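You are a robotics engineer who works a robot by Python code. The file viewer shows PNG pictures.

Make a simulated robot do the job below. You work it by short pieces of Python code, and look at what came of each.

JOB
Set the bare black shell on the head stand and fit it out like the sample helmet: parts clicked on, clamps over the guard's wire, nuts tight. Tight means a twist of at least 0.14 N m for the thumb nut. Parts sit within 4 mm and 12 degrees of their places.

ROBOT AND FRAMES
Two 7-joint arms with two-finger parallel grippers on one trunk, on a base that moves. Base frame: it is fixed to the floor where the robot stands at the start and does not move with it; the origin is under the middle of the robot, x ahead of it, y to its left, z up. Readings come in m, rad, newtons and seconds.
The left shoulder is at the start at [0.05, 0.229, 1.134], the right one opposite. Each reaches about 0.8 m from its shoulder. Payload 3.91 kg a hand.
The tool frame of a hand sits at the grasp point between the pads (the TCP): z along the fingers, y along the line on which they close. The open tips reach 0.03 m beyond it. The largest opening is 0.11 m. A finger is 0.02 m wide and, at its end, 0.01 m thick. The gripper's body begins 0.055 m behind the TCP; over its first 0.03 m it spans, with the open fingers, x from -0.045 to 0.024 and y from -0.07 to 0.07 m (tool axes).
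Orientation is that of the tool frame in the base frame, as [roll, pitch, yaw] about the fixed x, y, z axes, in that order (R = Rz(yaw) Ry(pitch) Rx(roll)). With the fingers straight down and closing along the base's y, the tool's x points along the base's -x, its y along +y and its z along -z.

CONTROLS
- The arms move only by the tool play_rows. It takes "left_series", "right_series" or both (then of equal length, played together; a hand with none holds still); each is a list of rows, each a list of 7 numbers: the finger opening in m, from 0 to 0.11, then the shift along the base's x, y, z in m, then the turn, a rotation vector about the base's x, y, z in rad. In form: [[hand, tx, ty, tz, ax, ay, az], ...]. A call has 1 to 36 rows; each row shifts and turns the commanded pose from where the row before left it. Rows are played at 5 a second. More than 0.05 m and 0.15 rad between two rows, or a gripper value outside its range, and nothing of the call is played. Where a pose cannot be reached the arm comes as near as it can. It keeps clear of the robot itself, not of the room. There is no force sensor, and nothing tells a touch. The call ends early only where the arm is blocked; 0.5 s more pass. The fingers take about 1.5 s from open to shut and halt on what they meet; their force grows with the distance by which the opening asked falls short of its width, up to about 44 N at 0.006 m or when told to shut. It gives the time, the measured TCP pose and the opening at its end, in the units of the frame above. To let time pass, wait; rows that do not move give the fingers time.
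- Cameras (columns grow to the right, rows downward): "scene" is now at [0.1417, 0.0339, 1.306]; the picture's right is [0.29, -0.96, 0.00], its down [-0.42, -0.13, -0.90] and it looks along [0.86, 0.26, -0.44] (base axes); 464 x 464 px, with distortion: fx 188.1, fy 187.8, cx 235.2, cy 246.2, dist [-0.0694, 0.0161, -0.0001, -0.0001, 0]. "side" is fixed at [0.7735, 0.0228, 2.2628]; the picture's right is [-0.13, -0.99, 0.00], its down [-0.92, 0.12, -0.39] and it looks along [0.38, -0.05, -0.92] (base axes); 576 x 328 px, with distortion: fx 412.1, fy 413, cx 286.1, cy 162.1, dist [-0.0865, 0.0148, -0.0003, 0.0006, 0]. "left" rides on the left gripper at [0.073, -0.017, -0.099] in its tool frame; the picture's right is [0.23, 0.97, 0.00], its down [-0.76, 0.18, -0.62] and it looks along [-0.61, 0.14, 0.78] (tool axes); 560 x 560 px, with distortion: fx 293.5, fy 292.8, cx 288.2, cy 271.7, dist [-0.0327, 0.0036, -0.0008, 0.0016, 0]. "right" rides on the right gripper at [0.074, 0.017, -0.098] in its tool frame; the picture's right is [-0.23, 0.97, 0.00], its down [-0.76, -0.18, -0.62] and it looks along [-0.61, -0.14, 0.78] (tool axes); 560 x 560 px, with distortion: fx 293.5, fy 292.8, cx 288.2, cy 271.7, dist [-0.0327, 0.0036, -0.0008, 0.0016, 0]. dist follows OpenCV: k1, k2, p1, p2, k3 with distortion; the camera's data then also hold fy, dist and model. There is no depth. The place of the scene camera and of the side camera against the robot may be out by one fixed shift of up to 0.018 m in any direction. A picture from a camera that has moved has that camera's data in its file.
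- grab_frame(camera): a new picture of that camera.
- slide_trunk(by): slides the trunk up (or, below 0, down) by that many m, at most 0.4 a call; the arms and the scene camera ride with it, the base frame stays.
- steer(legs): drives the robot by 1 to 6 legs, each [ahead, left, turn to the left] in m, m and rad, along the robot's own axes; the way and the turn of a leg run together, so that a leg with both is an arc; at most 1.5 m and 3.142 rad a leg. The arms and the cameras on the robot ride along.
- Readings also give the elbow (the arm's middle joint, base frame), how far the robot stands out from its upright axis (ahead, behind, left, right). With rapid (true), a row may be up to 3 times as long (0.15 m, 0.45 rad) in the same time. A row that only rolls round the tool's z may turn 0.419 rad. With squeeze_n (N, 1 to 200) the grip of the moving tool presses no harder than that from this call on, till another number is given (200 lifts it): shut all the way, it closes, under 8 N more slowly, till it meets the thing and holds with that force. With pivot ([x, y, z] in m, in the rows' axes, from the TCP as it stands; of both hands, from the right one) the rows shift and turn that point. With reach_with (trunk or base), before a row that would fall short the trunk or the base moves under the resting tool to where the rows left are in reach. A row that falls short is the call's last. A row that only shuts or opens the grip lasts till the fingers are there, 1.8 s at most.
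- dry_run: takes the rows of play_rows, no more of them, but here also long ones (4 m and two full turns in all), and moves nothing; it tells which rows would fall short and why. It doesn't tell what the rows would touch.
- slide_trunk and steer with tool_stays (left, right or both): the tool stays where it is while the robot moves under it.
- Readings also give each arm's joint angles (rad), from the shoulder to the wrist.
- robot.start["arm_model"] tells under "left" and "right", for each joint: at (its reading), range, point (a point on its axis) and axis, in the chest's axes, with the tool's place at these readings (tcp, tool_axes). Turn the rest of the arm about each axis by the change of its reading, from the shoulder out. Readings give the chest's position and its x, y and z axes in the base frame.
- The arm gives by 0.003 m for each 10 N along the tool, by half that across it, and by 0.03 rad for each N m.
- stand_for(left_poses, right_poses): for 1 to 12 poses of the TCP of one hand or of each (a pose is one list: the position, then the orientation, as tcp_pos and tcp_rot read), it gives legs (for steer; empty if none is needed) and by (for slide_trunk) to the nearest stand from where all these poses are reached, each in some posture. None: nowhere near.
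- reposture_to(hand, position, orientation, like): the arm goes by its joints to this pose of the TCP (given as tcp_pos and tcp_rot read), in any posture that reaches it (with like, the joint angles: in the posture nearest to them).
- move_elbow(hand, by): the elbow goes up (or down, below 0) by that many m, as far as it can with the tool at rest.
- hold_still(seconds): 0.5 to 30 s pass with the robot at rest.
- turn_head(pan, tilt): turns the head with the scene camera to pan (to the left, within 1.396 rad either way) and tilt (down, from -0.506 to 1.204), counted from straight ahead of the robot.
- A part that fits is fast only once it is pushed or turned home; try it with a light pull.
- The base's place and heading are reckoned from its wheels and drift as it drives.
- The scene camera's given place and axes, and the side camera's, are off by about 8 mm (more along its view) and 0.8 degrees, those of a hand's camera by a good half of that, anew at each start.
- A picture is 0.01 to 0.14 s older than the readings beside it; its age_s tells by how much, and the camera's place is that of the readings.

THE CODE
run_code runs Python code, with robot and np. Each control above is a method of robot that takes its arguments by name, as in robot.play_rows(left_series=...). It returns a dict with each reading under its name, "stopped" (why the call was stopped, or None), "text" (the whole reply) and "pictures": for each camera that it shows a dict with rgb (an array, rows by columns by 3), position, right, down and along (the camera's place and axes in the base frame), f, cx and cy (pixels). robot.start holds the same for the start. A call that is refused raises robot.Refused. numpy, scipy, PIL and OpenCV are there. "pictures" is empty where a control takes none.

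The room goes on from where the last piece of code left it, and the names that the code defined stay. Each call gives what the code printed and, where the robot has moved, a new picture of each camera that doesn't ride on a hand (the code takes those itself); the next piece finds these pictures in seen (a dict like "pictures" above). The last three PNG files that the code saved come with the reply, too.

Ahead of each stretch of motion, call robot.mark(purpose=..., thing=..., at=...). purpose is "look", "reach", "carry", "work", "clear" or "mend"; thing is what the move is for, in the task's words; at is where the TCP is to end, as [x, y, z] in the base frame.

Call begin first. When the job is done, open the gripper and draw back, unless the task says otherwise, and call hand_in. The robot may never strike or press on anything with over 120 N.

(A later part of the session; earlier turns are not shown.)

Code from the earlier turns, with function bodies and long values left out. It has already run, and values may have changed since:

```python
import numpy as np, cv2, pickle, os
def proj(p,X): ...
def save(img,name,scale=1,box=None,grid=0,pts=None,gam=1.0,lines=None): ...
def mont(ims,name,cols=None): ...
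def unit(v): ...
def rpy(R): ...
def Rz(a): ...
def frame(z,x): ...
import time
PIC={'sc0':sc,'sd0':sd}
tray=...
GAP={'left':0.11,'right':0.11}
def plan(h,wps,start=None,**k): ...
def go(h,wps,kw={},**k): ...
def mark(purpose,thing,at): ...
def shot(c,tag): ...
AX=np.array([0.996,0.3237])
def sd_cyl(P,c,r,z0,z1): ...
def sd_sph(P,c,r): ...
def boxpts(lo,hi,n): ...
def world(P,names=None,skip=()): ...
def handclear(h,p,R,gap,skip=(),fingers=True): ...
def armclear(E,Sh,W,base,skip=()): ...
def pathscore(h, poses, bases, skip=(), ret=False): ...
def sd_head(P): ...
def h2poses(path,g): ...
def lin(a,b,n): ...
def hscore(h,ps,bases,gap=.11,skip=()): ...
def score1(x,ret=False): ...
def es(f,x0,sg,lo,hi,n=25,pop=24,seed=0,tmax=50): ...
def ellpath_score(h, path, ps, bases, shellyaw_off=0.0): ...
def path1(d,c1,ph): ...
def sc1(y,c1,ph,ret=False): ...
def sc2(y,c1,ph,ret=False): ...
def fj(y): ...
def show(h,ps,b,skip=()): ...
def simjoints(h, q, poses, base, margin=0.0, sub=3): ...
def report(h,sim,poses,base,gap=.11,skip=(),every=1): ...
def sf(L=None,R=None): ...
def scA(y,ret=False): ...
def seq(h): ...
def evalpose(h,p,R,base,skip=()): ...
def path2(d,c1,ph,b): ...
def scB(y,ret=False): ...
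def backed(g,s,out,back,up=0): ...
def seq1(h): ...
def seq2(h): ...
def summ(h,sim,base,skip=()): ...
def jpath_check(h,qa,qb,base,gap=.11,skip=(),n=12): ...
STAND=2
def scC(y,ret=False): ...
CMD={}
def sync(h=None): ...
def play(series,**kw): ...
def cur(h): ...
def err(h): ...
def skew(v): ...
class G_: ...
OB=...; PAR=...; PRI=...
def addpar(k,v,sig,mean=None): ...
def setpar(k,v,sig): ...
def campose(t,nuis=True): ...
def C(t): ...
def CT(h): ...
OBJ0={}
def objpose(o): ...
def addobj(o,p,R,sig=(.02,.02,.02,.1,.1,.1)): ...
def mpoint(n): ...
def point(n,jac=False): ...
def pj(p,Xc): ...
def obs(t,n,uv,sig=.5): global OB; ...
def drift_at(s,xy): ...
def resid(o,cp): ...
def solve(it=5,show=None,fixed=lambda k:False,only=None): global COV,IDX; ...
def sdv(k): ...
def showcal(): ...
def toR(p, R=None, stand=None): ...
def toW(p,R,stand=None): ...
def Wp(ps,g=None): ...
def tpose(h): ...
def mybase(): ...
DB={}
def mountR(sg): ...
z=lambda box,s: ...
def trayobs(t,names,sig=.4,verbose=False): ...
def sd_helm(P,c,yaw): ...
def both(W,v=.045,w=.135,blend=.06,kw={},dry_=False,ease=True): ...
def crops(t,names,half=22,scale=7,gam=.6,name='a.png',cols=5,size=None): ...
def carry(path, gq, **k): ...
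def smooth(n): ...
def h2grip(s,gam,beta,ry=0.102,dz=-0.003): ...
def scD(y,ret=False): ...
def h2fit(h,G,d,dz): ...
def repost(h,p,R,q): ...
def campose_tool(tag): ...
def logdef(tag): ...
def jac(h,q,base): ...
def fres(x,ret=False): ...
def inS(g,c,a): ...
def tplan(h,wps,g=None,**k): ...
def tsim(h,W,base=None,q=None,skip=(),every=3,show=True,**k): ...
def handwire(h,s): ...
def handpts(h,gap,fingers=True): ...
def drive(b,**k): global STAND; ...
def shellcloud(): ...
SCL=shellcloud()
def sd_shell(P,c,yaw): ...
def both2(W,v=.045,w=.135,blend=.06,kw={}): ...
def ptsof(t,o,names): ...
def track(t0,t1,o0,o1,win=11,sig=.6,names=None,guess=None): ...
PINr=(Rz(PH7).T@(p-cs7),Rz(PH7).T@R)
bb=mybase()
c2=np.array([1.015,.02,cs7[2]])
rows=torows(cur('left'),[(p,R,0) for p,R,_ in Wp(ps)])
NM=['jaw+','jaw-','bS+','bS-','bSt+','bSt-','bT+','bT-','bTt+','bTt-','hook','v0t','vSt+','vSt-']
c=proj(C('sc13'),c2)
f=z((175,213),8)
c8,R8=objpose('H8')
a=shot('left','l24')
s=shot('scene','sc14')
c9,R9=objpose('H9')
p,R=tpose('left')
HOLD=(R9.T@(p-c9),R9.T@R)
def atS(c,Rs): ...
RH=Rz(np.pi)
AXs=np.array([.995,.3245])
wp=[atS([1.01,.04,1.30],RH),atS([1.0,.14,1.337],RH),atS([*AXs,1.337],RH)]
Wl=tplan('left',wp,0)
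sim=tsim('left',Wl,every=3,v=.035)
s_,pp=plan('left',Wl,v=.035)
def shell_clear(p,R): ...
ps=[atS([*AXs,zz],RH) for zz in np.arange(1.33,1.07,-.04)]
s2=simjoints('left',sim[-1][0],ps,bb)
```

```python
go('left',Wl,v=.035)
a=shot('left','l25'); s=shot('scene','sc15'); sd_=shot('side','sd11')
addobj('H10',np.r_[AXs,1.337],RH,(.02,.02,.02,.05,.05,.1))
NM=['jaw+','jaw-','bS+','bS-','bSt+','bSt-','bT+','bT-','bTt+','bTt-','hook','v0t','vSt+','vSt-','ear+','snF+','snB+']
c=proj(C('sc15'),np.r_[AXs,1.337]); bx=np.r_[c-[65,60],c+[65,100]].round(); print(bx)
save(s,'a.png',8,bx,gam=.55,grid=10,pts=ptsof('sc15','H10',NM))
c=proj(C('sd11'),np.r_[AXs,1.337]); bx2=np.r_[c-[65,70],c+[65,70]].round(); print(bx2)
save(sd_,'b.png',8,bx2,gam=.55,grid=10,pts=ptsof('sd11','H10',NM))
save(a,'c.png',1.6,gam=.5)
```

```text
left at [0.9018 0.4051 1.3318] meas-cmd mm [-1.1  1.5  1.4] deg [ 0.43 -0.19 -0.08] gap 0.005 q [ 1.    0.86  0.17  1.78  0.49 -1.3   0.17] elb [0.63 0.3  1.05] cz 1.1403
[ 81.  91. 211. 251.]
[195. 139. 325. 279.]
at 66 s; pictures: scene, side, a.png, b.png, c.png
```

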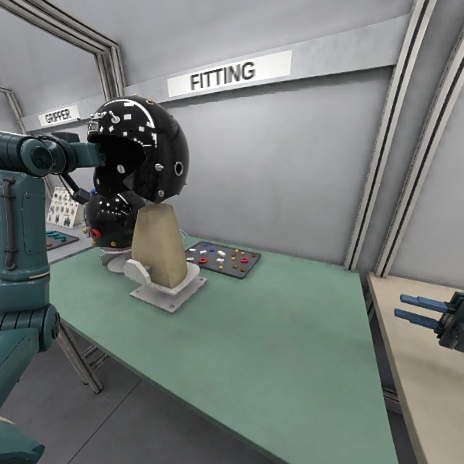

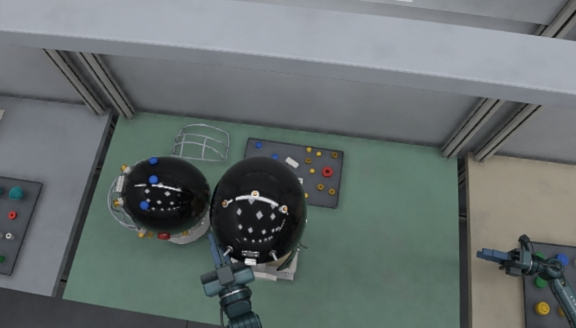

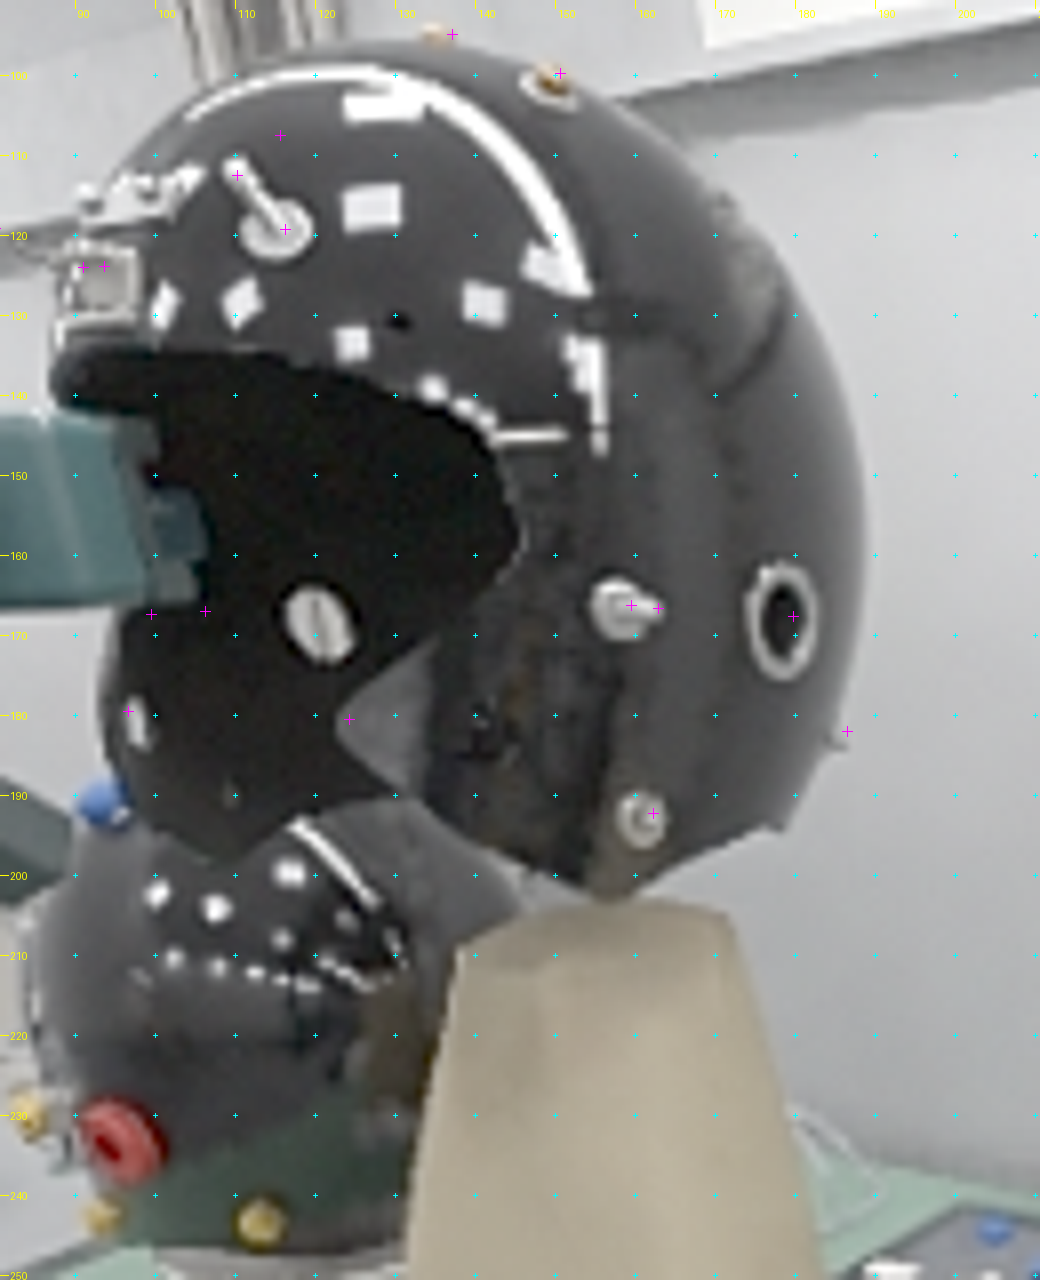

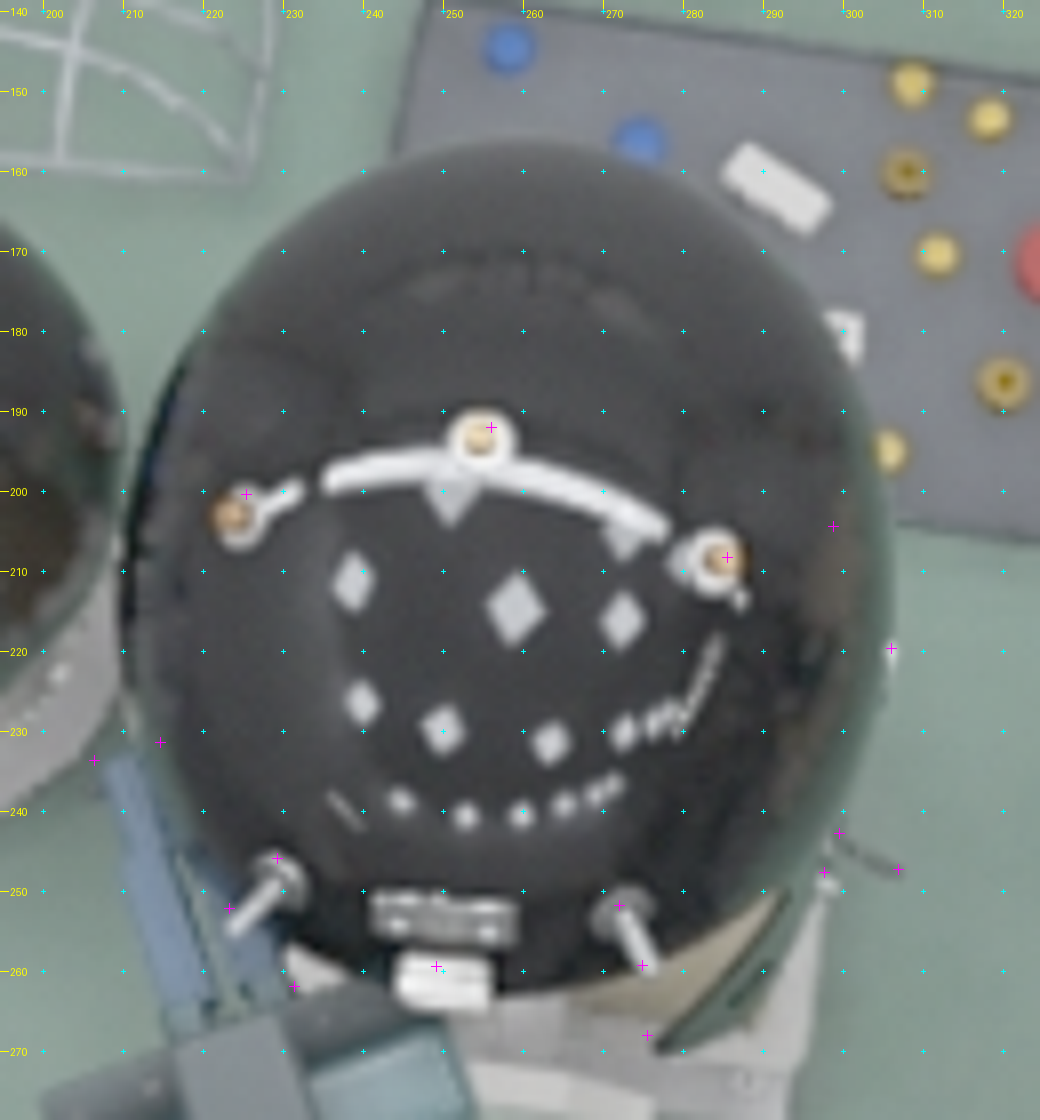

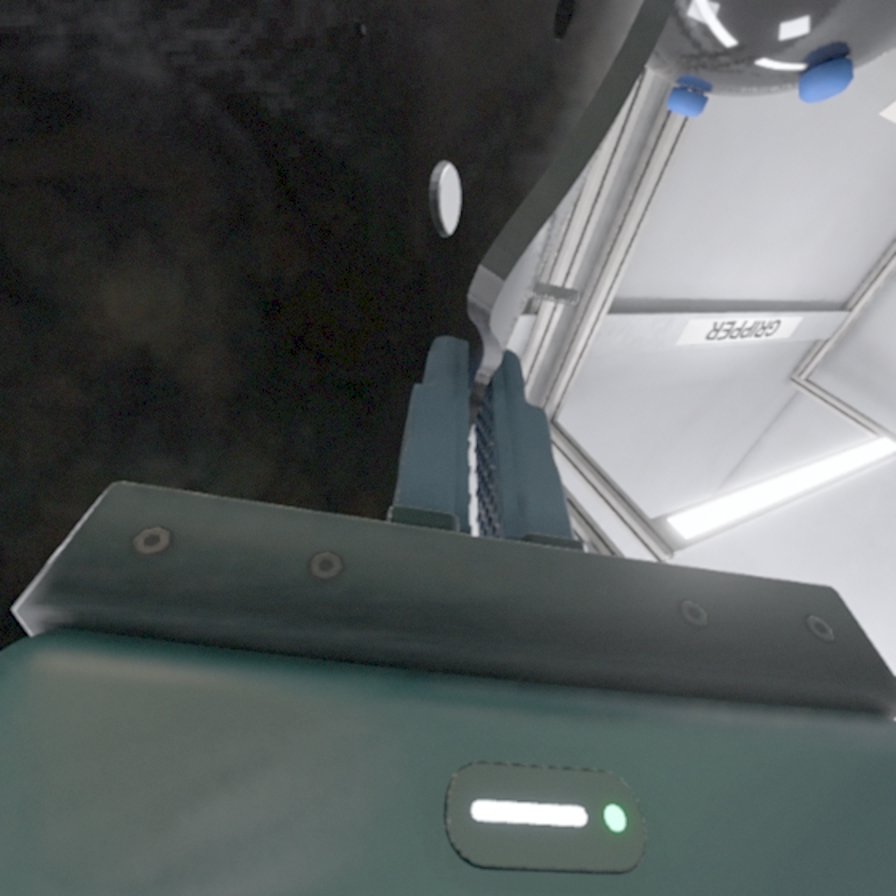

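```python
f=z((81,91),8)
for n,xy in{'bT+':(277,229),'bTt+':(232,164),'bS+':(618,608),'bSt+':(656,610),'ear+':(781,620),'snF+':(640,820),'vS+':(548,88),'vSt+':(553,75),'v0t':(434,30),'jaw+':(335,722),'slotT+':(399,321),'slotS-':(137,724),'snBt+':(842,744)}.items(): obs('sc15','H10:'+n,f(*xy),.5 if n!='jaw+' else 1.2)
f=z((195,139),8)
for n,xy in{'v0':(483,441),'v0t':(480,437),'vSt-':(231,516),'vS-':(240,516),'vSt+':(724,559),'vS+':(714,562),'bT-':(277,881),'bTt-':(231,932),'bT+':(622,914),'bTt+':(651,973),'bSt+':(900,872),'jaw+':(657,1050),'bump':(444,920)}.items(): obs('sd11','H10:'+n,f(*xy),.5 if n!='jaw+' else 1.2)
f=z((81,91),8)
for n,xy in{'mR':(122,1142),'mYB':(260,1221),'mYF':(102,1219),'mBL':(103,802),'mNS':(28,1115)}.items(): obs('sc15',n,f(*xy),.8)
trayobs('sc15',['B1','B2','R1','R2','Y1','Y2','Y4','N1','N3','N4','C4','BU','C2'])
OB[:]=[o for o in OB if o[0]!='sc14']
solve(4,show=['sc15','sd11']); c10,R10=objpose('H10'); print(c10,np.degrees(rpy(R10)),sdv(('obj','H10'))); showcal()
for n in('screwFR','screwFL','screwBR','restFL','restFR','restBR','restBL'): print(n,PAR['p',n])
p,R=tpose('left'); HOLD=(R10.T@(p-c10),R10.T@R); print(HOLD[0],HOLD[1].T)
```

```text
sc15 31 rms 0.33 worst H10:slotS- [-0.8 -0.3] | nuis [ 0.1 -0.1 -0.1] [ 0.01 -0.   -0.01]
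sd11 13 rms 0.28 worst H10:jaw+ [-0.5 -0.3] | nuis  
[0.9893 0.3267 1.3368] [  -0.076    -0.4987 -177.8685] [0.0015 0.0016 0.0015 0.0058 0.0083 0.0046]
side [-9.4  1.5 -4.8] [-0.13  0.13 -0.01] sd [3.9 3.9 2.8] [0.17 0.16 0.15]
scene [-8.4  0.4 -7.4] [ 0.79 -0.52  0.01] sd [1.5 1.5 1.4] [0.13 0.16 0.14]
left [-2.1 -1.7  0.1] [-0.29 -0.5   0.23] sd [0.5 0.6 0.9] [0.13 0.13 0.12]
right [-0.6  5.7 -7.2] [-0.44  0.02 -0.02] sd [0.5 0.7 0.9] [0.16 0.14 0.13]
screwFR [0.9129 0.2439 0.8937]
screwFL [0.9126 0.4073 0.895 ]
screwBR [1.0759 0.2432 0.8932]
restFL [0.8734 0.3457 1.0536]
restFR [0.8732 0.3054 1.0549]
restBR [0.8868 0.3065 1.054 ]
restBL [0.8866 0.3471 1.0535]
[ 0.0865 -0.0829 -0.0073] [[-0.0118  0.0219 -0.9997]
 [ 0.4442 -0.8956 -0.0249]
 [-0.8959 -0.4443  0.0009]]
at 66 s; pictures: none, as the robot has not moved
```

```python
AXs=np.array([.9955,.3258])
go('left',Wp([atS([*AXs,1.29],RH),atS([*AXs,1.125],RH)],0),v=.025)
a=shot('left','l26'); s=shot('scene','sc16'); sd_=shot('side','sd12')
addobj('H11',np.r_[AXs,1.125],RH,(.02,.02,.02,.05,.05,.1))
c=proj(C('sc16'),np.r_[AXs,1.125]); bx=np.r_[c-[70,60],c+[65,90]].round(); print(bx)
save(s,'a.png',7,bx,gam=.55,grid=10,pts=ptsof('sc16','H11',NM))
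save(a,'c.png',1.6,gam=.5)
print([(round(zz,3),round(handclear('left',*atS([*AXs,zz],RH),.005)['stand'],4)) for zz in(1.1,1.095,1.09,1.085)])
```

```text
left at [0.9124 0.4062 1.1182] meas-cmd mm [0.2 0.2 0.5] deg [ 0.48  0.34 -0.01] gap 0.005 q [ 0.29  0.59  0.48  1.93  0.45 -0.85  0.07] elb [0.55 0.23 0.9 ] cz 1.141
[ 89. 165. 224. 315.]
[(1.1, 0.0143), (1.095, 0.0094), (1.09, 0.0046), (1.085, -0.0003)]
at 68 s; pictures: scene, side, a.png, c.png
```

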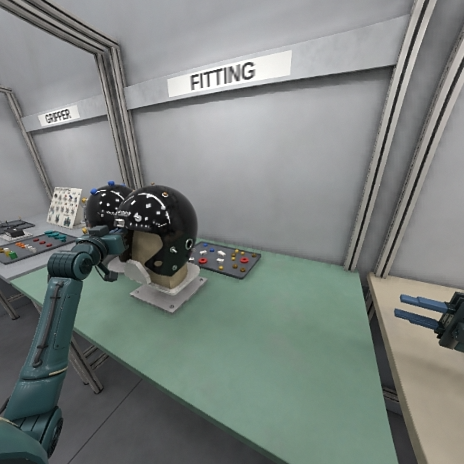

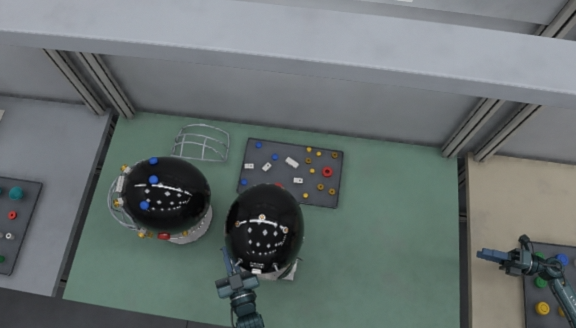

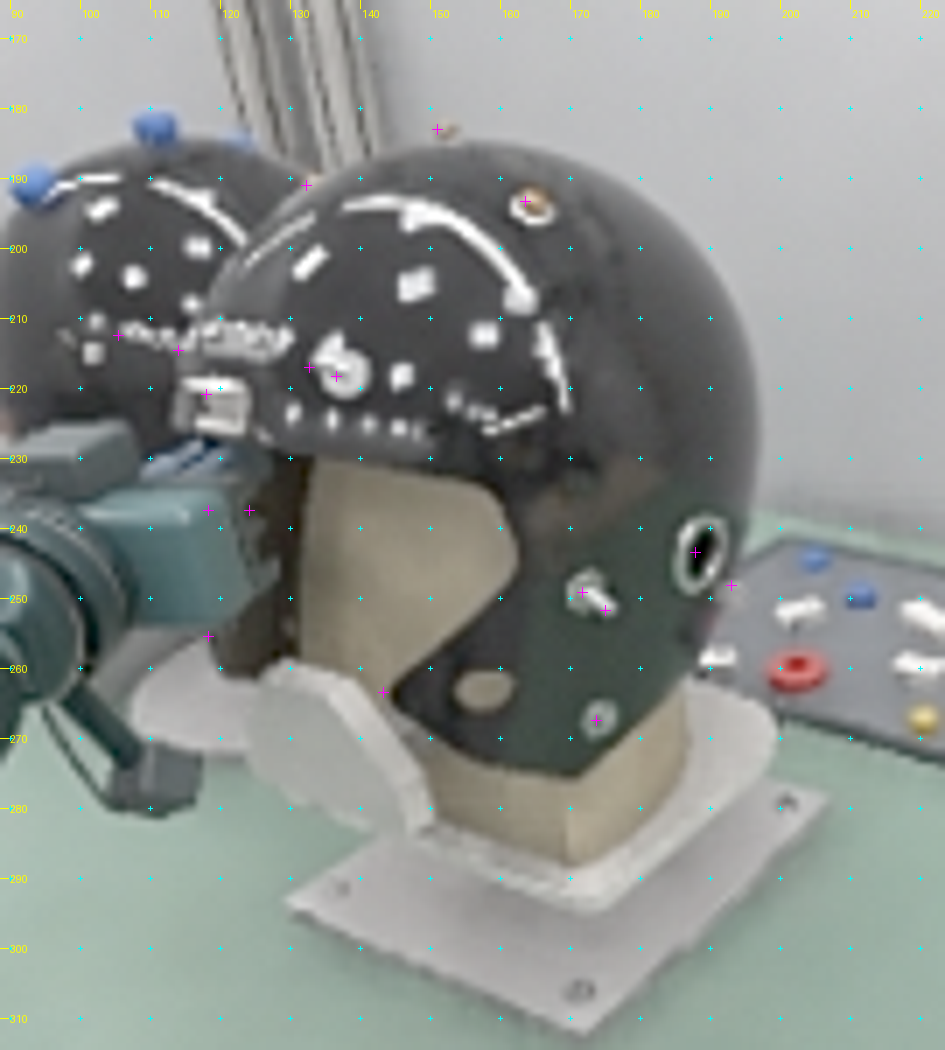

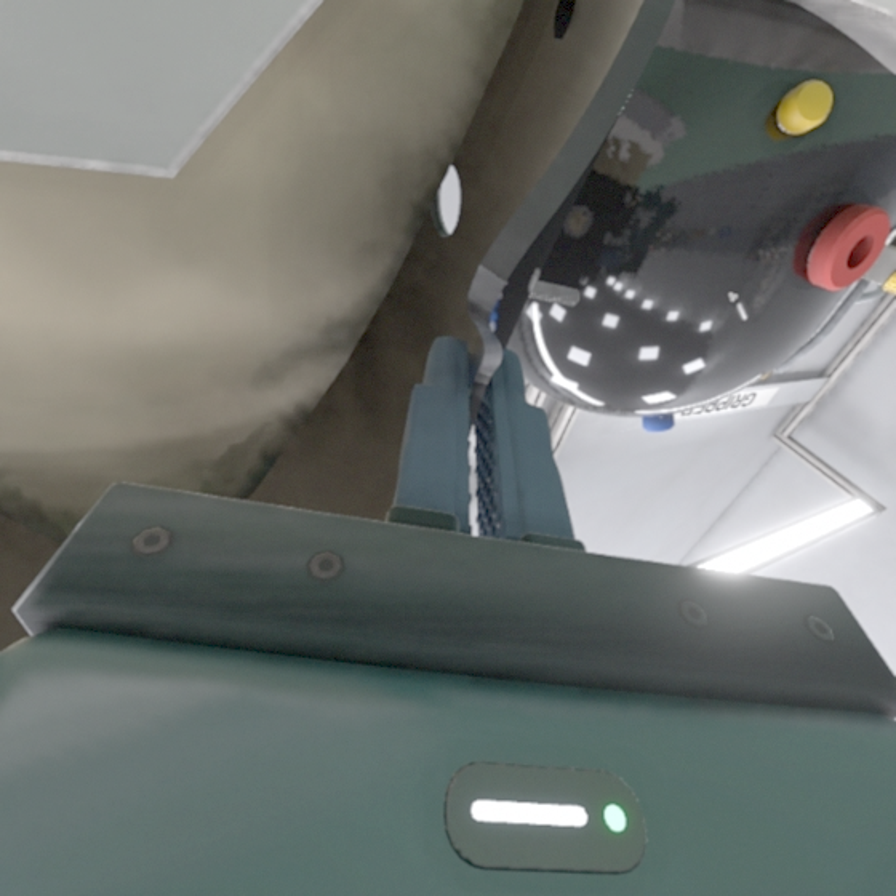

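```python
f=z((89,165),7)
for n,xy in{'bT+':(344,372),'bS+':(586,592),'bSt+':(610,608),'ear+':(702,553),'snF+':(601,719),'vS+':(532,206),'vSt+':(534,199),'v0t':(447,127),'jaw+':(390,694),'slotS+':(483,690)}.items(): obs('sc16','H11:'+n,f(*xy),.5 if n!='jaw+' else 1.2)
trayobs('sc16',['B1','B2','R1','R2','Y1','Y2','Y4','N1','N3','N4','C4','BU','C2'])
track('sd11','sd12','H10','H11',win=9,guess=4,names=['v0','vSt-','vSt+','bT+','bT-','bump'])
solve(3,show=['sc16','sd12']); c11,R11=objpose('H11'); print(c11,np.degrees(rpy(R11)))
go('left',Wp([atS([AXs[0]-.001,AXs[1]+.0005,1.091],RH)],0),v=.012)
a=shot('left','l27'); s=shot('scene','sc17')
mont([save(s,None,6,bx,gam=.55),save(a,None,1.6,gam=.5)],'a.png')
```

```text
sc16 23 rms 0.22 worst H11:jaw+ [-0.3 -0.7] | nuis [-0.1  0.  -0. ] [-0.01  0.01 -0.01]
sd12 5 rms 0.54 worst H11:vSt+ [-0.7  0.6] | nuis  
[0.9965 0.3247 1.1252] [  -0.0222   -0.6854 -179.7707]
left at [0.9121 0.4068 1.0841] meas-cmd mm [0.9 0.4 0.4] deg [0.36 0.32 0.03] gap 0.005 q [ 0.22  0.56  0.49  1.92  0.44 -0.78  0.07] elb [0.54 0.22 0.89] cz 1.1337
at 70 s; pictures: scene, side, a.png
```

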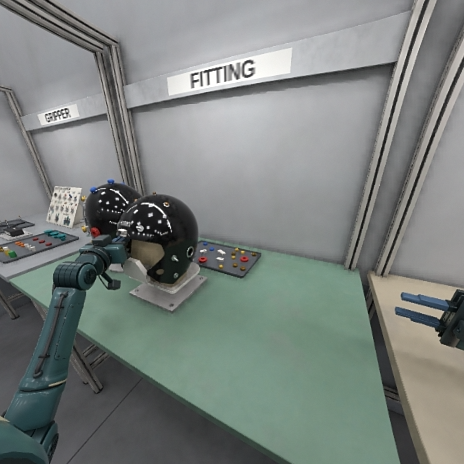

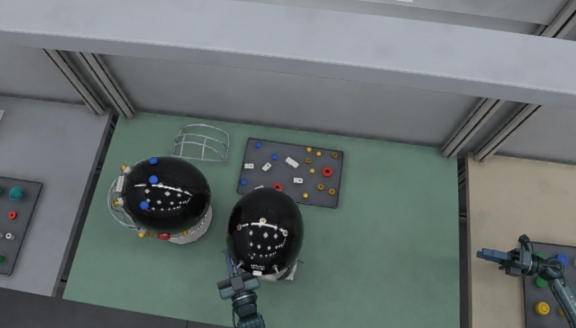

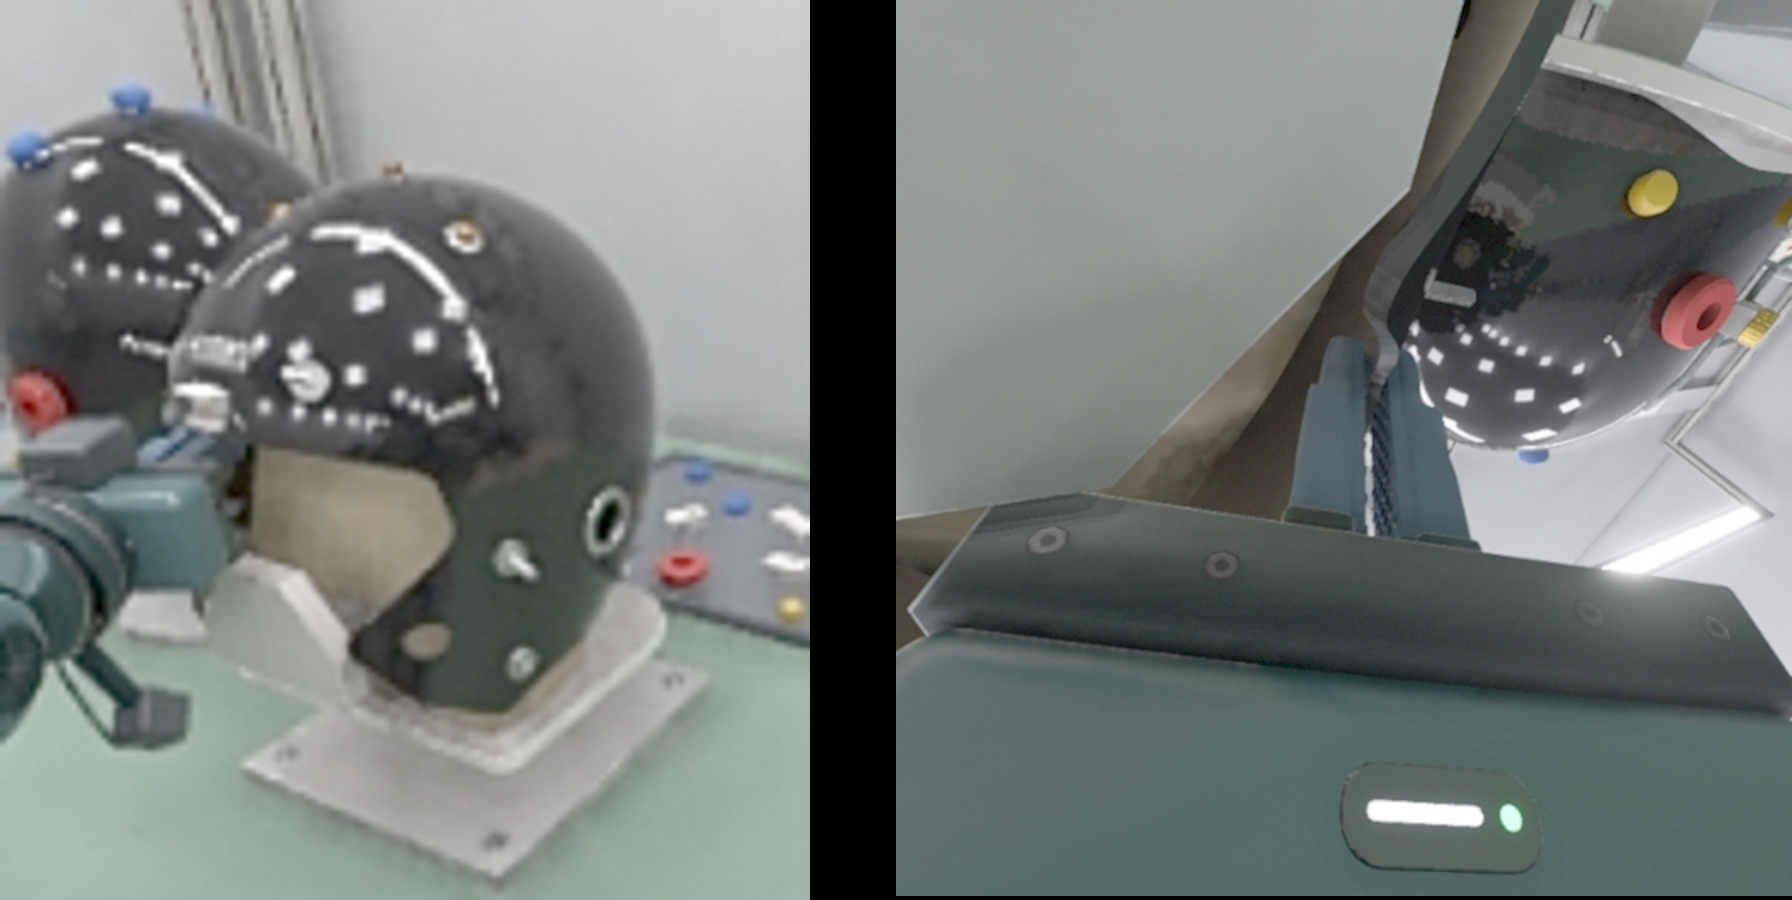

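```python
p,R=tpose('left')
play({'left':[[0,0,0,-.003,0,0,0]]})
mark('clear','bare black shell',toR(p-R[:,2]*.10))
play({'left':[[.007,0,0,0,0,0,0],[.013,0,0,0,0,0,0]]}); err('left')
a=shot('left','l28'); s=shot('scene','sc18')
mont([save(s,None,6,bx,gam=.55),save(a,None,1.6,gam=.5)],'a.png')
```

```text
left at [0.9102 0.4062 1.0808] meas-cmd mm [-1.1 -0.1  0.1] deg [ 0.67 -0.01 -0.02] gap 0.0135 q [ 0.22  0.56  0.49  1.92  0.45 -0.76  0.06] elb [0.53 0.22 0.88] cz 1.1329
at 72 s; pictures: scene, side, a.png
```

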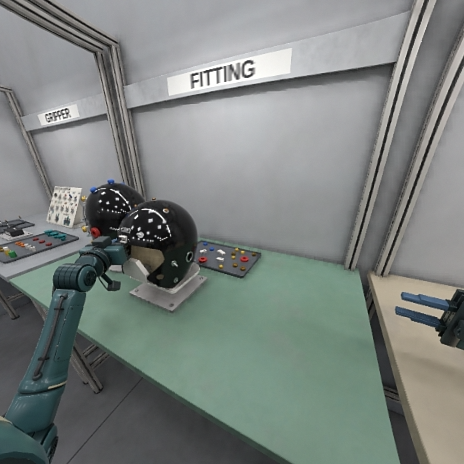

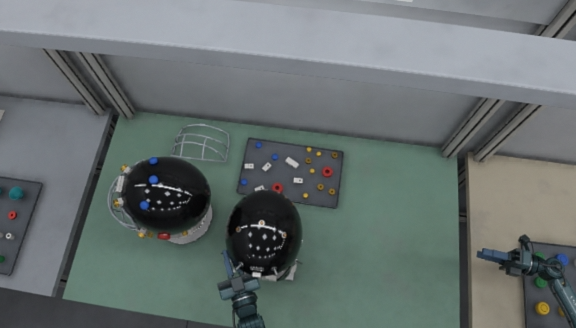

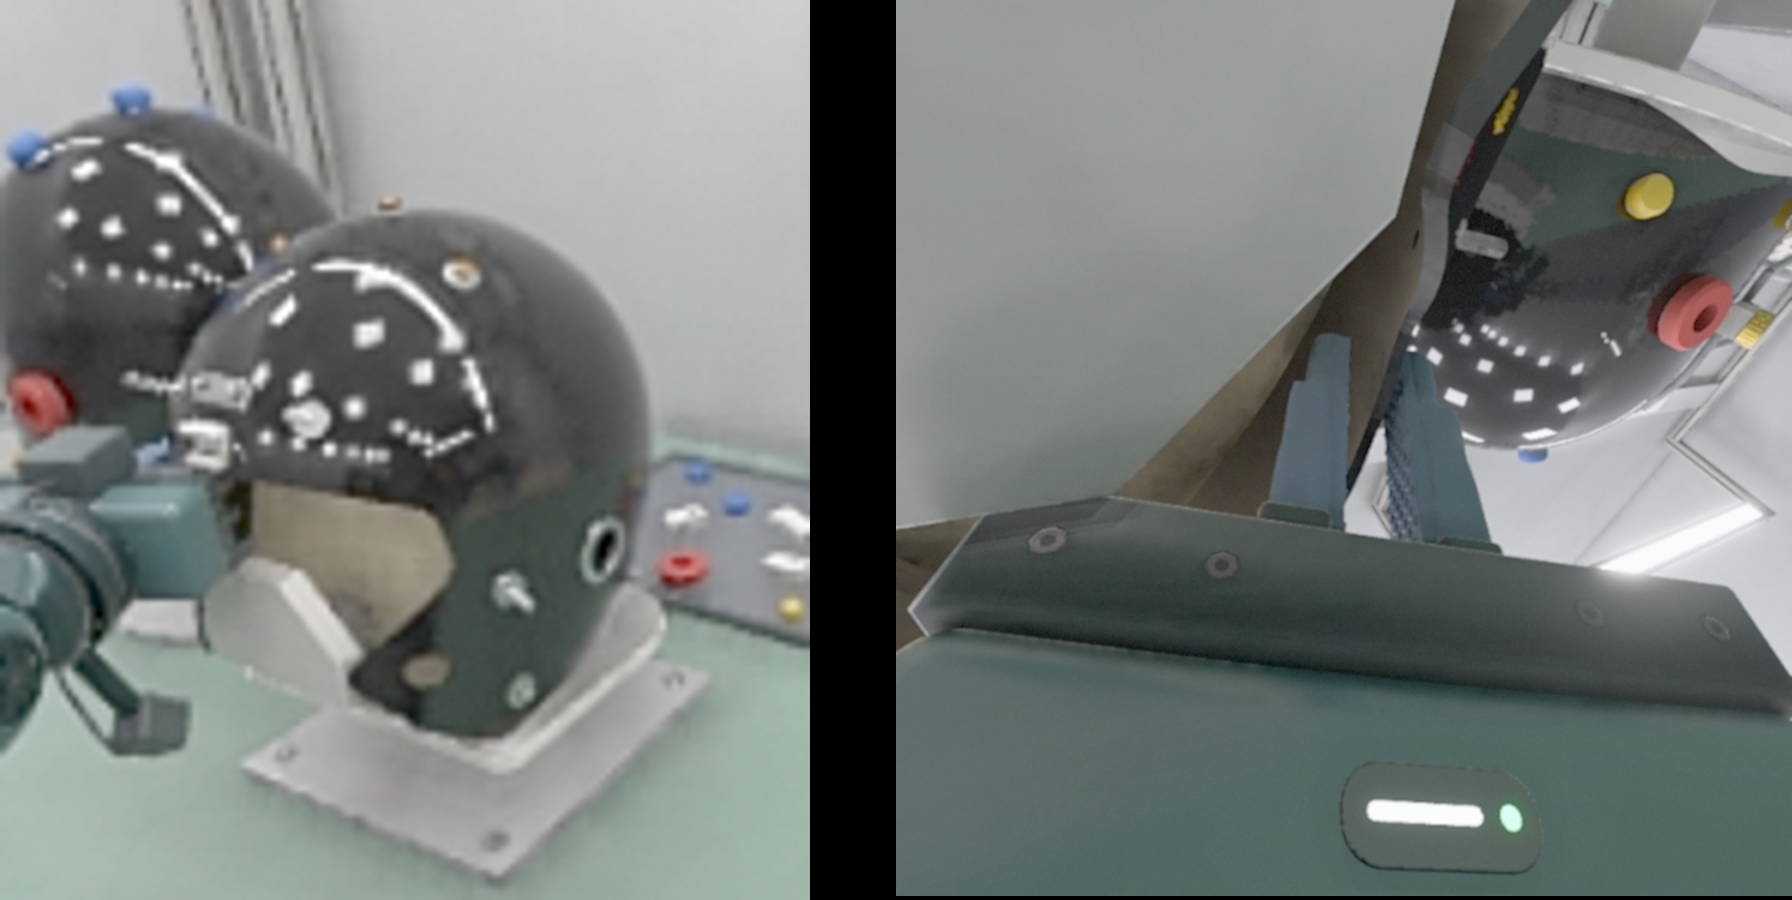

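```python
p,R=tpose('left')
Wl=tplan('left',[(p-R[:,2]*.05+[0,0,.001],R,.013),(p-R[:,2]*.075+[0,0.0,.004],R,.013)]); tsim('left',Wl,every=0,v=.02)
go('left',Wl,v=.02)
a=shot('left','l29'); s=shot('scene','sc19'); shot('side','sd13'); shot('right','r15')
addobj('H',np.r_[AXs,1.072],RH,(.02,.02,.02,.05,.05,.1))
bx=np.array([100,185,215,300])
save(s,'a.png',9,bx,gam=.55,grid=10,pts=ptsof('sc19','H',NM))
bx2=np.array([215,180,315,290]); save(PIC['sd13'],'b.png',9,bx2,gam=.55,grid=10,pts=ptsof('sd13','H',NM))
save(a,'c.png',2,(0,0,560,400),gam=.5,grid=20)
```

```text
left 6 rows margin 0.32 (j4) err 0.000 0.00 clear 0.099 self 0.091 hand 0.003 stand row 0 q [ 0.01  0.51  0.66  2.19  0.51 -0.86  0.09]
left at [0.8457 0.3732 1.0854] meas-cmd mm [ 1.9 -0.2  0.8] deg [ 0.48  0.01 -0.14] gap 0.0135 q [ 0.02  0.49  0.65  2.19  0.5  -0.86  0.08] elb [0.48 0.2  0.87] cz 1.135
at 74 s; pictures: scene, side, a.png, b.png, c.png
```

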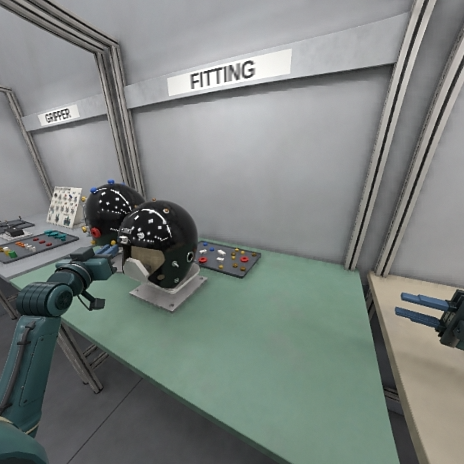

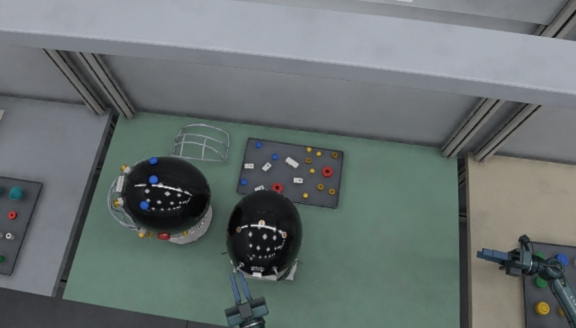

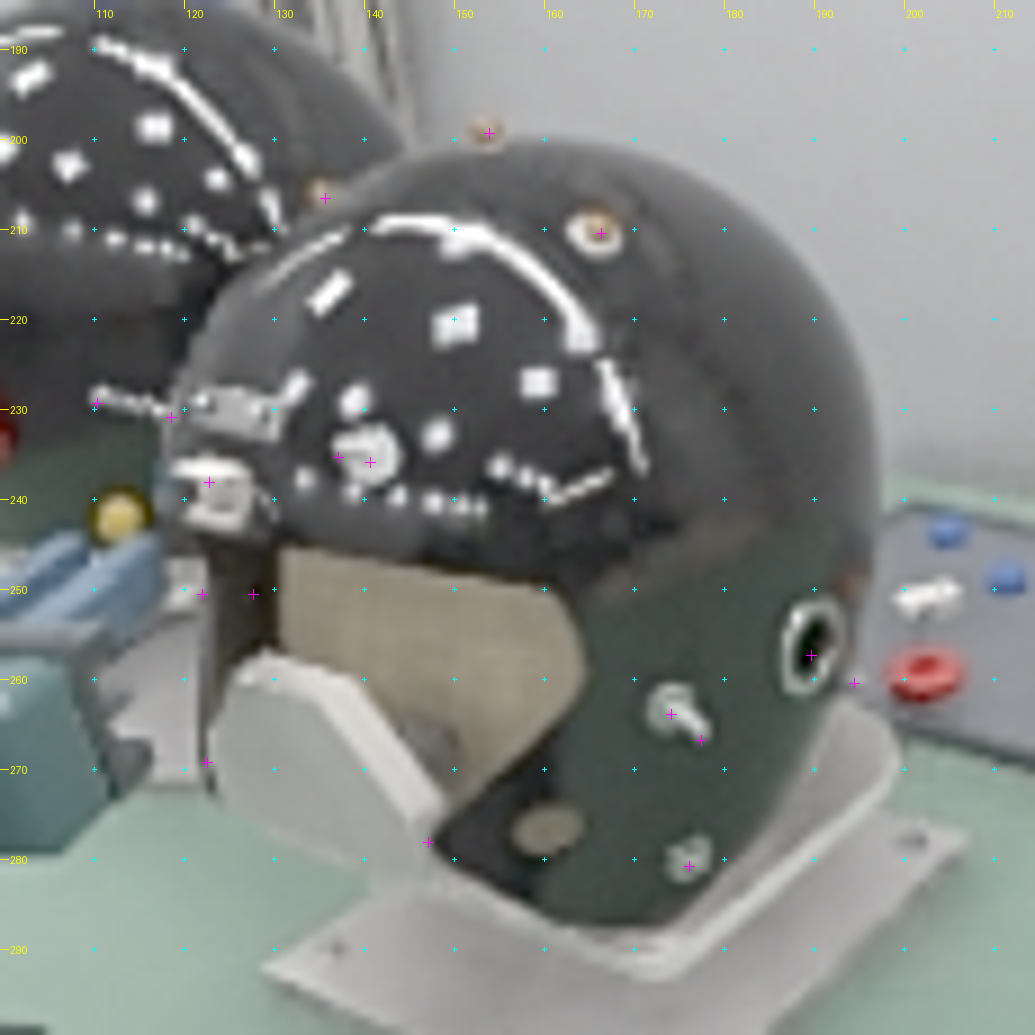

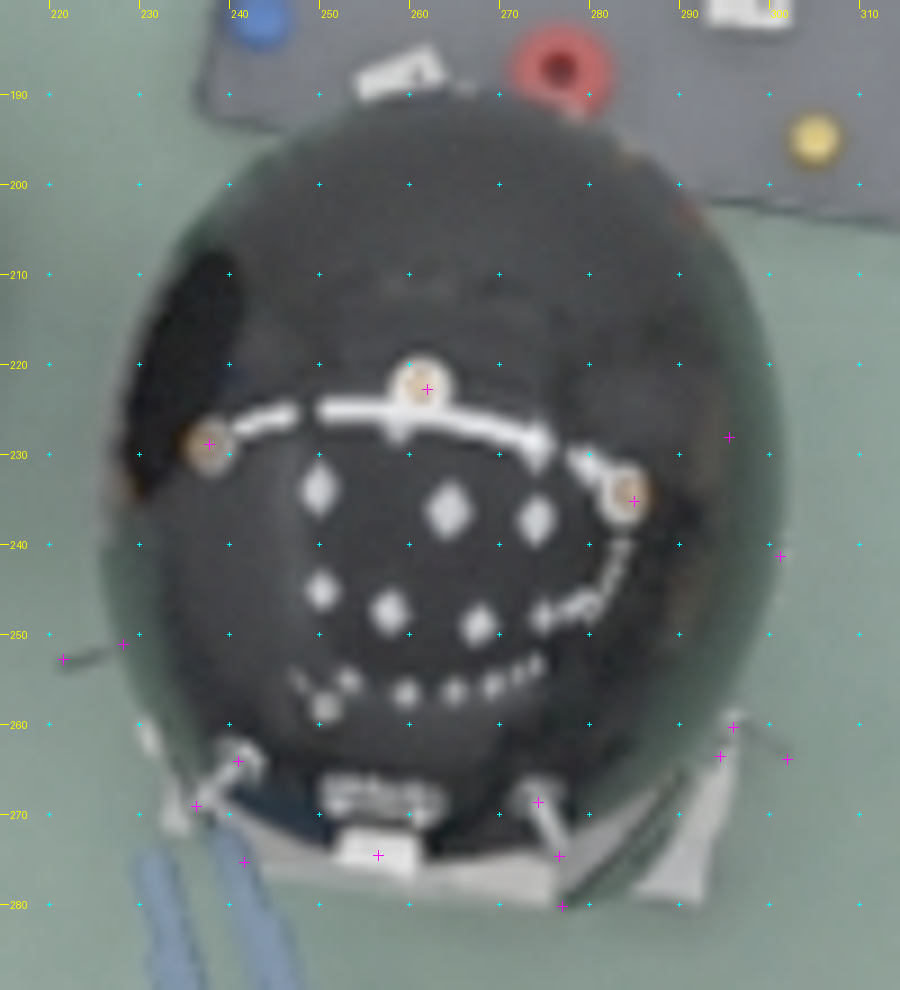

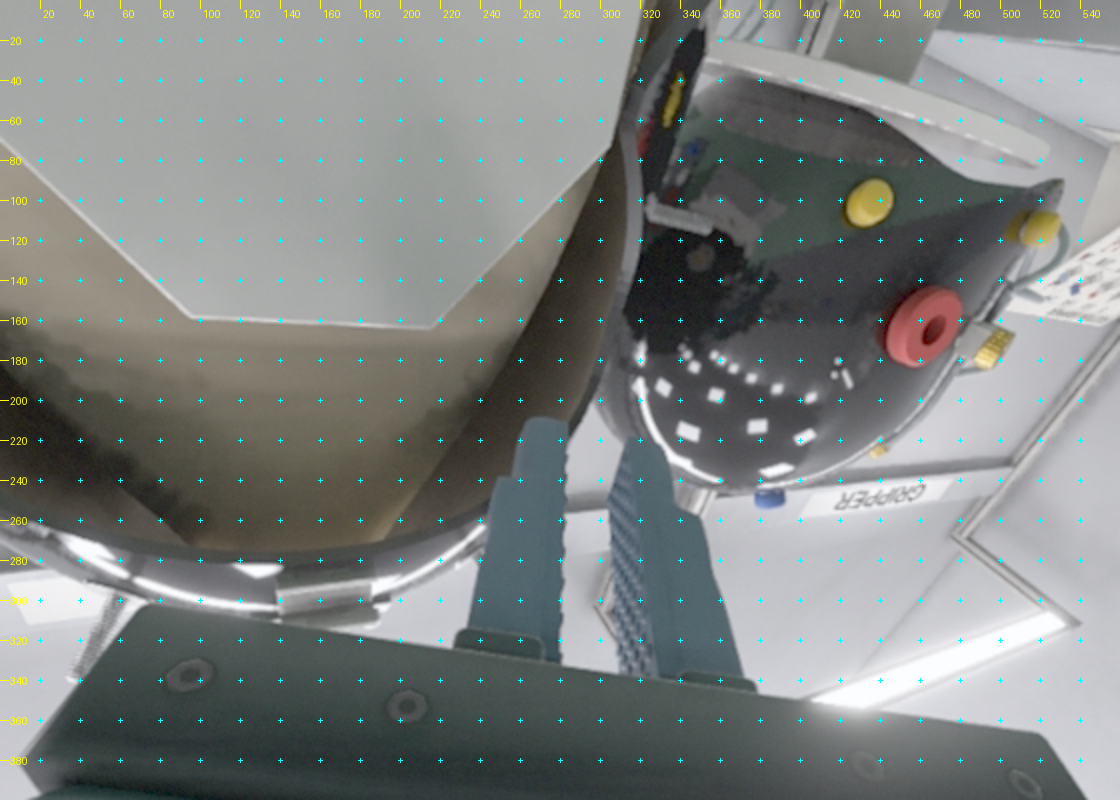

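```python
f=z((100,185),9)
for n,xy in{'bT+':(368,456),'bTt-':(95,396),'bS+':(672,707),'bSt+':(702,731),'ear+':(812,647),'snF+':(689,860),'vS+':(594,234),'vSt+':(599,224),'v0t':(486,128),'vSt-':(321,190),'jaw+':(434,842),'slotS+':(548,829)}.items(): obs('sc19','H:'+n,f(*xy),.5 if n!='jaw+' else 1.2)
obs('sc19','screwBR',f(917,840),.5); obs('sc19','screwFL',f(337,948),.5)
trayobs('sc19',['B1','B2','R1','R2','Y1','Y2','Y4','N1','N3','N4','C4','BU','C2'])
f=z((215,180),9)
for n,xy in{'v0t':(420,385),'vSt-':(205,445),'vSt+':(630,492),'bT-':(240,757),'bTt-':(199,806),'bT+':(539,796),'bTt+':(562,853),'bSt-':(60,661),'jaw+':(564,906),'bump':(381,800)}.items(): obs('sd13','H:'+n,f(*xy),.5 if n!='jaw+' else 1.2)
f=z((0,0),2)
for n,xy in{'restFR':(191,317),'restFL':(433,328),'H:bSt-':(711,226),'H:bTt+':(74,681),'mYB':(872,202),'mR':(926,326),'mYF':(1040,226)}.items(): obs('l29',n,f(*xy),1. if n[0]!='m' else 2.)
solve(4,show=['sc19','sd13','l29']); cH,RHm=objpose('H'); print(cH,np.degrees(rpy(RHm)),sdv(('obj','H')))
for a_,b_ in(('snB','snBt'),('snF','snFt'),('bS','bSt'),('bT','bTt'),('vS','vSt'),('v0','v0t')):
    A,Bq=PAR['m',a_],PAR['m',b_]; n=A/np.array([.1298,.1125,.1265 if A[2]>0 else .165])**2; print(a_,(A*1e3).round(1),'len %.1f'%(np.linalg.norm(Bq-A)*1e3),unit(Bq-A).round(2),'ellipsoid normal',unit(n).round(2))
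def dump(): pickle.dump(dict(PAR=PAR,PRI=PRI,OB=OB,OBJ0=OBJ0,DB=DB,CMD=CMD,GAP=GAP,STAND=STAND),open('state.pkl','wb'))
dump()
for n in tray: print(n,PAR['p',n])
```

```text
sc19 27 rms 0.33 worst screwFL [-1.1  0.2] | nuis [ 0.  -0.1 -0.1] [-0.   -0.04  0.04]
sd13 10 rms 0.28 worst H:bT- [-0.3  0.4] | nuis  
l29 7 rms 0.46 worst mYF [0.7 0.5] | nuis [-0.5 -0.3 -0.1] [ 0.01 -0.    0.01]
[0.995  0.327  1.0753] [  -0.0269   -0.0291 -179.1765] [0.0011 0.0011 0.0009 0.0046 0.0091 0.0045]
snB [-48.3  88.6 -83.4] len 4.4 [-0.45  0.65 -0.61] ellipsoid normal [-0.35  0.86 -0.38]
snF [ 60.3  99.1 -95.9] len 4.4 [ 0.31  0.94 -0.17] ellipsoid normal [ 0.39  0.84 -0.38]
bS [ 59.4 101.9 -36.3] len 20.5 [ 0.38  0.92 -0.02] ellipsoid normal [ 0.4   0.91 -0.15]
bT [104.6  45.8  58. ] len 20.6 [0.78 0.45 0.44] ellipsoid normal [0.77 0.45 0.45]
vS [ 19.4  61.8 103.5] len 4.1 [0.16 0.57 0.81] ellipsoid normal [0.14 0.6  0.79]
v0 [  0.2   0.  125.8] len 3.9 [0.05 0.   1.  ] ellipsoid normal [0. 0. 1.]
B1 [1.3585 0.4137 0.8904]
B2 [1.3186 0.3469 0.8914]
B3 [1.2097 0.4427 0.888 ]
R1 [1.2009 0.3215 0.8943]
R2 [1.2849 0.1533 0.8944]
Y1 [1.3652 0.2277 0.8903]
Y2 [1.3516 0.1907 0.8909]
Y3 [1.2836 0.2071 0.89  ]
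Y4 [1.1879 0.2199 0.8909]
N1 [1.3562 0.1326 0.8897]
N2 [1.3215 0.2254 0.8892]
N3 [1.2266 0.1712 0.8901]
N4 [1.2147 0.13   0.89  ]
C1 [1.2698 0.4333 0.8956]
C2 [1.2751 0.371  0.895 ]
C3 [1.1891 0.3833 0.8947]
C4 [1.239  0.2526 0.8952]
BU [1.3047 0.2827 0.8943]
at 74 s; pictures: none, as the robot has not moved
```

```python
def allowed(b):
    k={}
    for h,sg in(('left',1),('right',-1)):
        L=[]
        for d in([1,0,0],[.05,sg,-.05],[-.7,sg*.3,-.6],[.9,-sg*.3,-.2]):
            d=unit(d); Rb=Rz(b[2]); p=np.r_[b[:2],b[3]]+Rb@(np.array([.05,.229*sg,0])+d*.765); R=Rb@frame(d,[0,0,-1] if abs(d[2])<.5 else [-1,0,0]); P,Q=toR(p,R); L.append([float(x) for x in np.r_[P,rpy(Q)]])
        k[h+'_poses']=L
    r=robot.stand_for(**k)
    if r['legs'] is None: return None
    c=mybase()[:3].copy()
    for a,l_,t in r['legs']: c[:2]+=Rz(c[2])[:2,:2]@[a,l_]; c[2]+=t
    return c,r['by']
bb=mybase(); t0=time.time()
for kth in(-5,-3,-2,-1,0,1,2,3,4,5):
    out=[]
    for i,j in((1,4),(1,5),(1,2),(2,9),(2,8),(2,6),(2,5),(2,3),(3,9),(3,7)):
        b=np.r_[bb[:2]+Rz(bb[2])[:2,:2]@[.075*i,.075*j],bb[2]+kth*np.pi/12,bb[3]]; r=allowed(b)
        out.append((round(b[0],3),'-' if r is None else 'Y' if np.linalg.norm(r[0][:2]-b[:2])<.01 and abs(r[0][2]-b[2])<.02 else '?'))
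        if time.time()-t0>150: break
    print(round(np.degrees(b[2])),' '.join('%.3f%s'%o for o in sorted(out)))
```

```text
code84:18: UserWarning: Gimbal lock detected. Setting third angle to zero since it is not possible to uniquely determine all angles.
  b=np.r_[bb[:2]+Rz(bb[2])[:2,:2]@[.075*i,.075*j],bb[2]+kth*np.pi/12,bb[3]]; r=allowed(b)
-67 0.490- 0.501- 0.521- 0.523- 0.532- 0.554- 0.564- 0.586- 0.595- 0.617-
-37 0.490- 0.501- 0.521- 0.523- 0.532- 0.554- 0.564- 0.586- 0.595- 0.617-
-22 0.490Y 0.501Y 0.521Y 0.523Y 0.532Y 0.554- 0.564- 0.586- 0.595- 0.617-
-7 0.490Y 0.501Y 0.521Y 0.523Y 0.532Y 0.554Y 0.564Y 0.586Y 0.595- 0.617-
8 0.490? 0.501Y 0.521Y 0.523Y 0.532Y 0.554Y 0.564Y 0.586- 0.595- 0.617-
23 0.490Y 0.501Y 0.521Y 0.523Y 0.532Y 0.554- 0.564- 0.586- 0.595- 0.617-
38 0.490Y 0.501Y 0.521Y 0.523Y 0.532- 0.554- 0.564- 0.586- 0.595- 0.617-
53 0.490- 0.501- 0.521- 0.523- 0.532- 0.554- 0.564- 0.586- 0.595- 0.617-
68 0.490Y 0.501Y 0.521- 0.523- 0.532- 0.554- 0.564- 0.586- 0.595- 0.617-
83 0.490- 0.501- 0.521- 0.523- 0.532- 0.554- 0.564- 0.586- 0.595- 0.617-
at 74 s; pictures: scene, side
```

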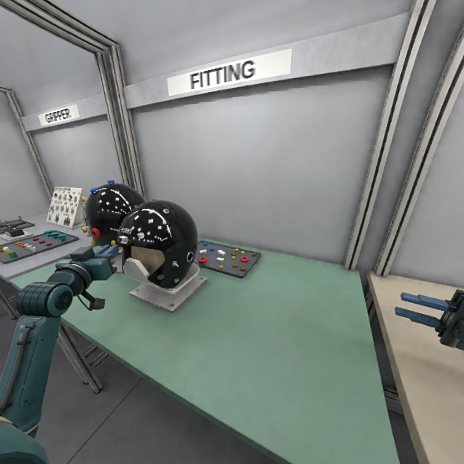

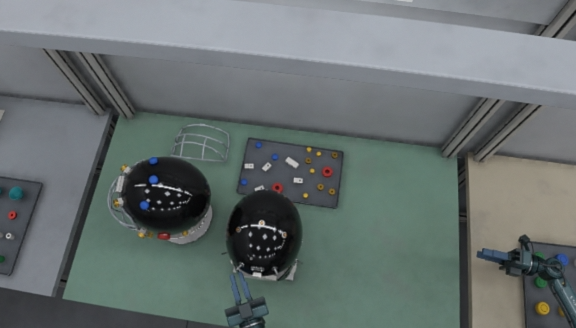

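```python
import warnings; warnings.filterwarnings('ignore')
def ring(c,a,b,zz,n=60): t=np.linspace(0,2*np.pi,n); return np.c_[c[0]+a*np.cos(t),c[1]+b*np.sin(t),np.full(n,zz)]
for n in('mB0','mBL','mR','mYB','mYF','mNS','mNT'): print(n,PAR['p',n])
cMt=np.array([*PAR['p','mB0'][:2],PAR['p','mB0'][2]-.135])
ims=[]
for t,box,s_ in(('l29',(320,0,560,160),3),('l3',(380,120,560,280),3),('l8',(400,160,560,320),3),('sc1',(70,240,150,300),8),('sd1',(160,190,225,250),8),('l27',(380,0,560,130),3)):
    p=C(t); ims.append(save(p,None,s_,box,gam=.7,lines=[proj(p,ring(cMt,.10,.10,.985)),proj(p,ring(cMt,.085,.085,.888))]))
mont(ims,'a.png',3)
```

```text
mB0 [1.0637 0.6307 1.2393]
mBL [0.9964 0.6456 1.2174]
mR [0.9484 0.6234 1.0677]
mYB [0.9735 0.5724 1.0244]
mYF [0.9561 0.6845 1.0133]
mNS [0.941  0.6876 1.0743]
mNT [1.0004 0.7436 1.1761]
at 74 s; pictures: none, as the robot has not moved
```

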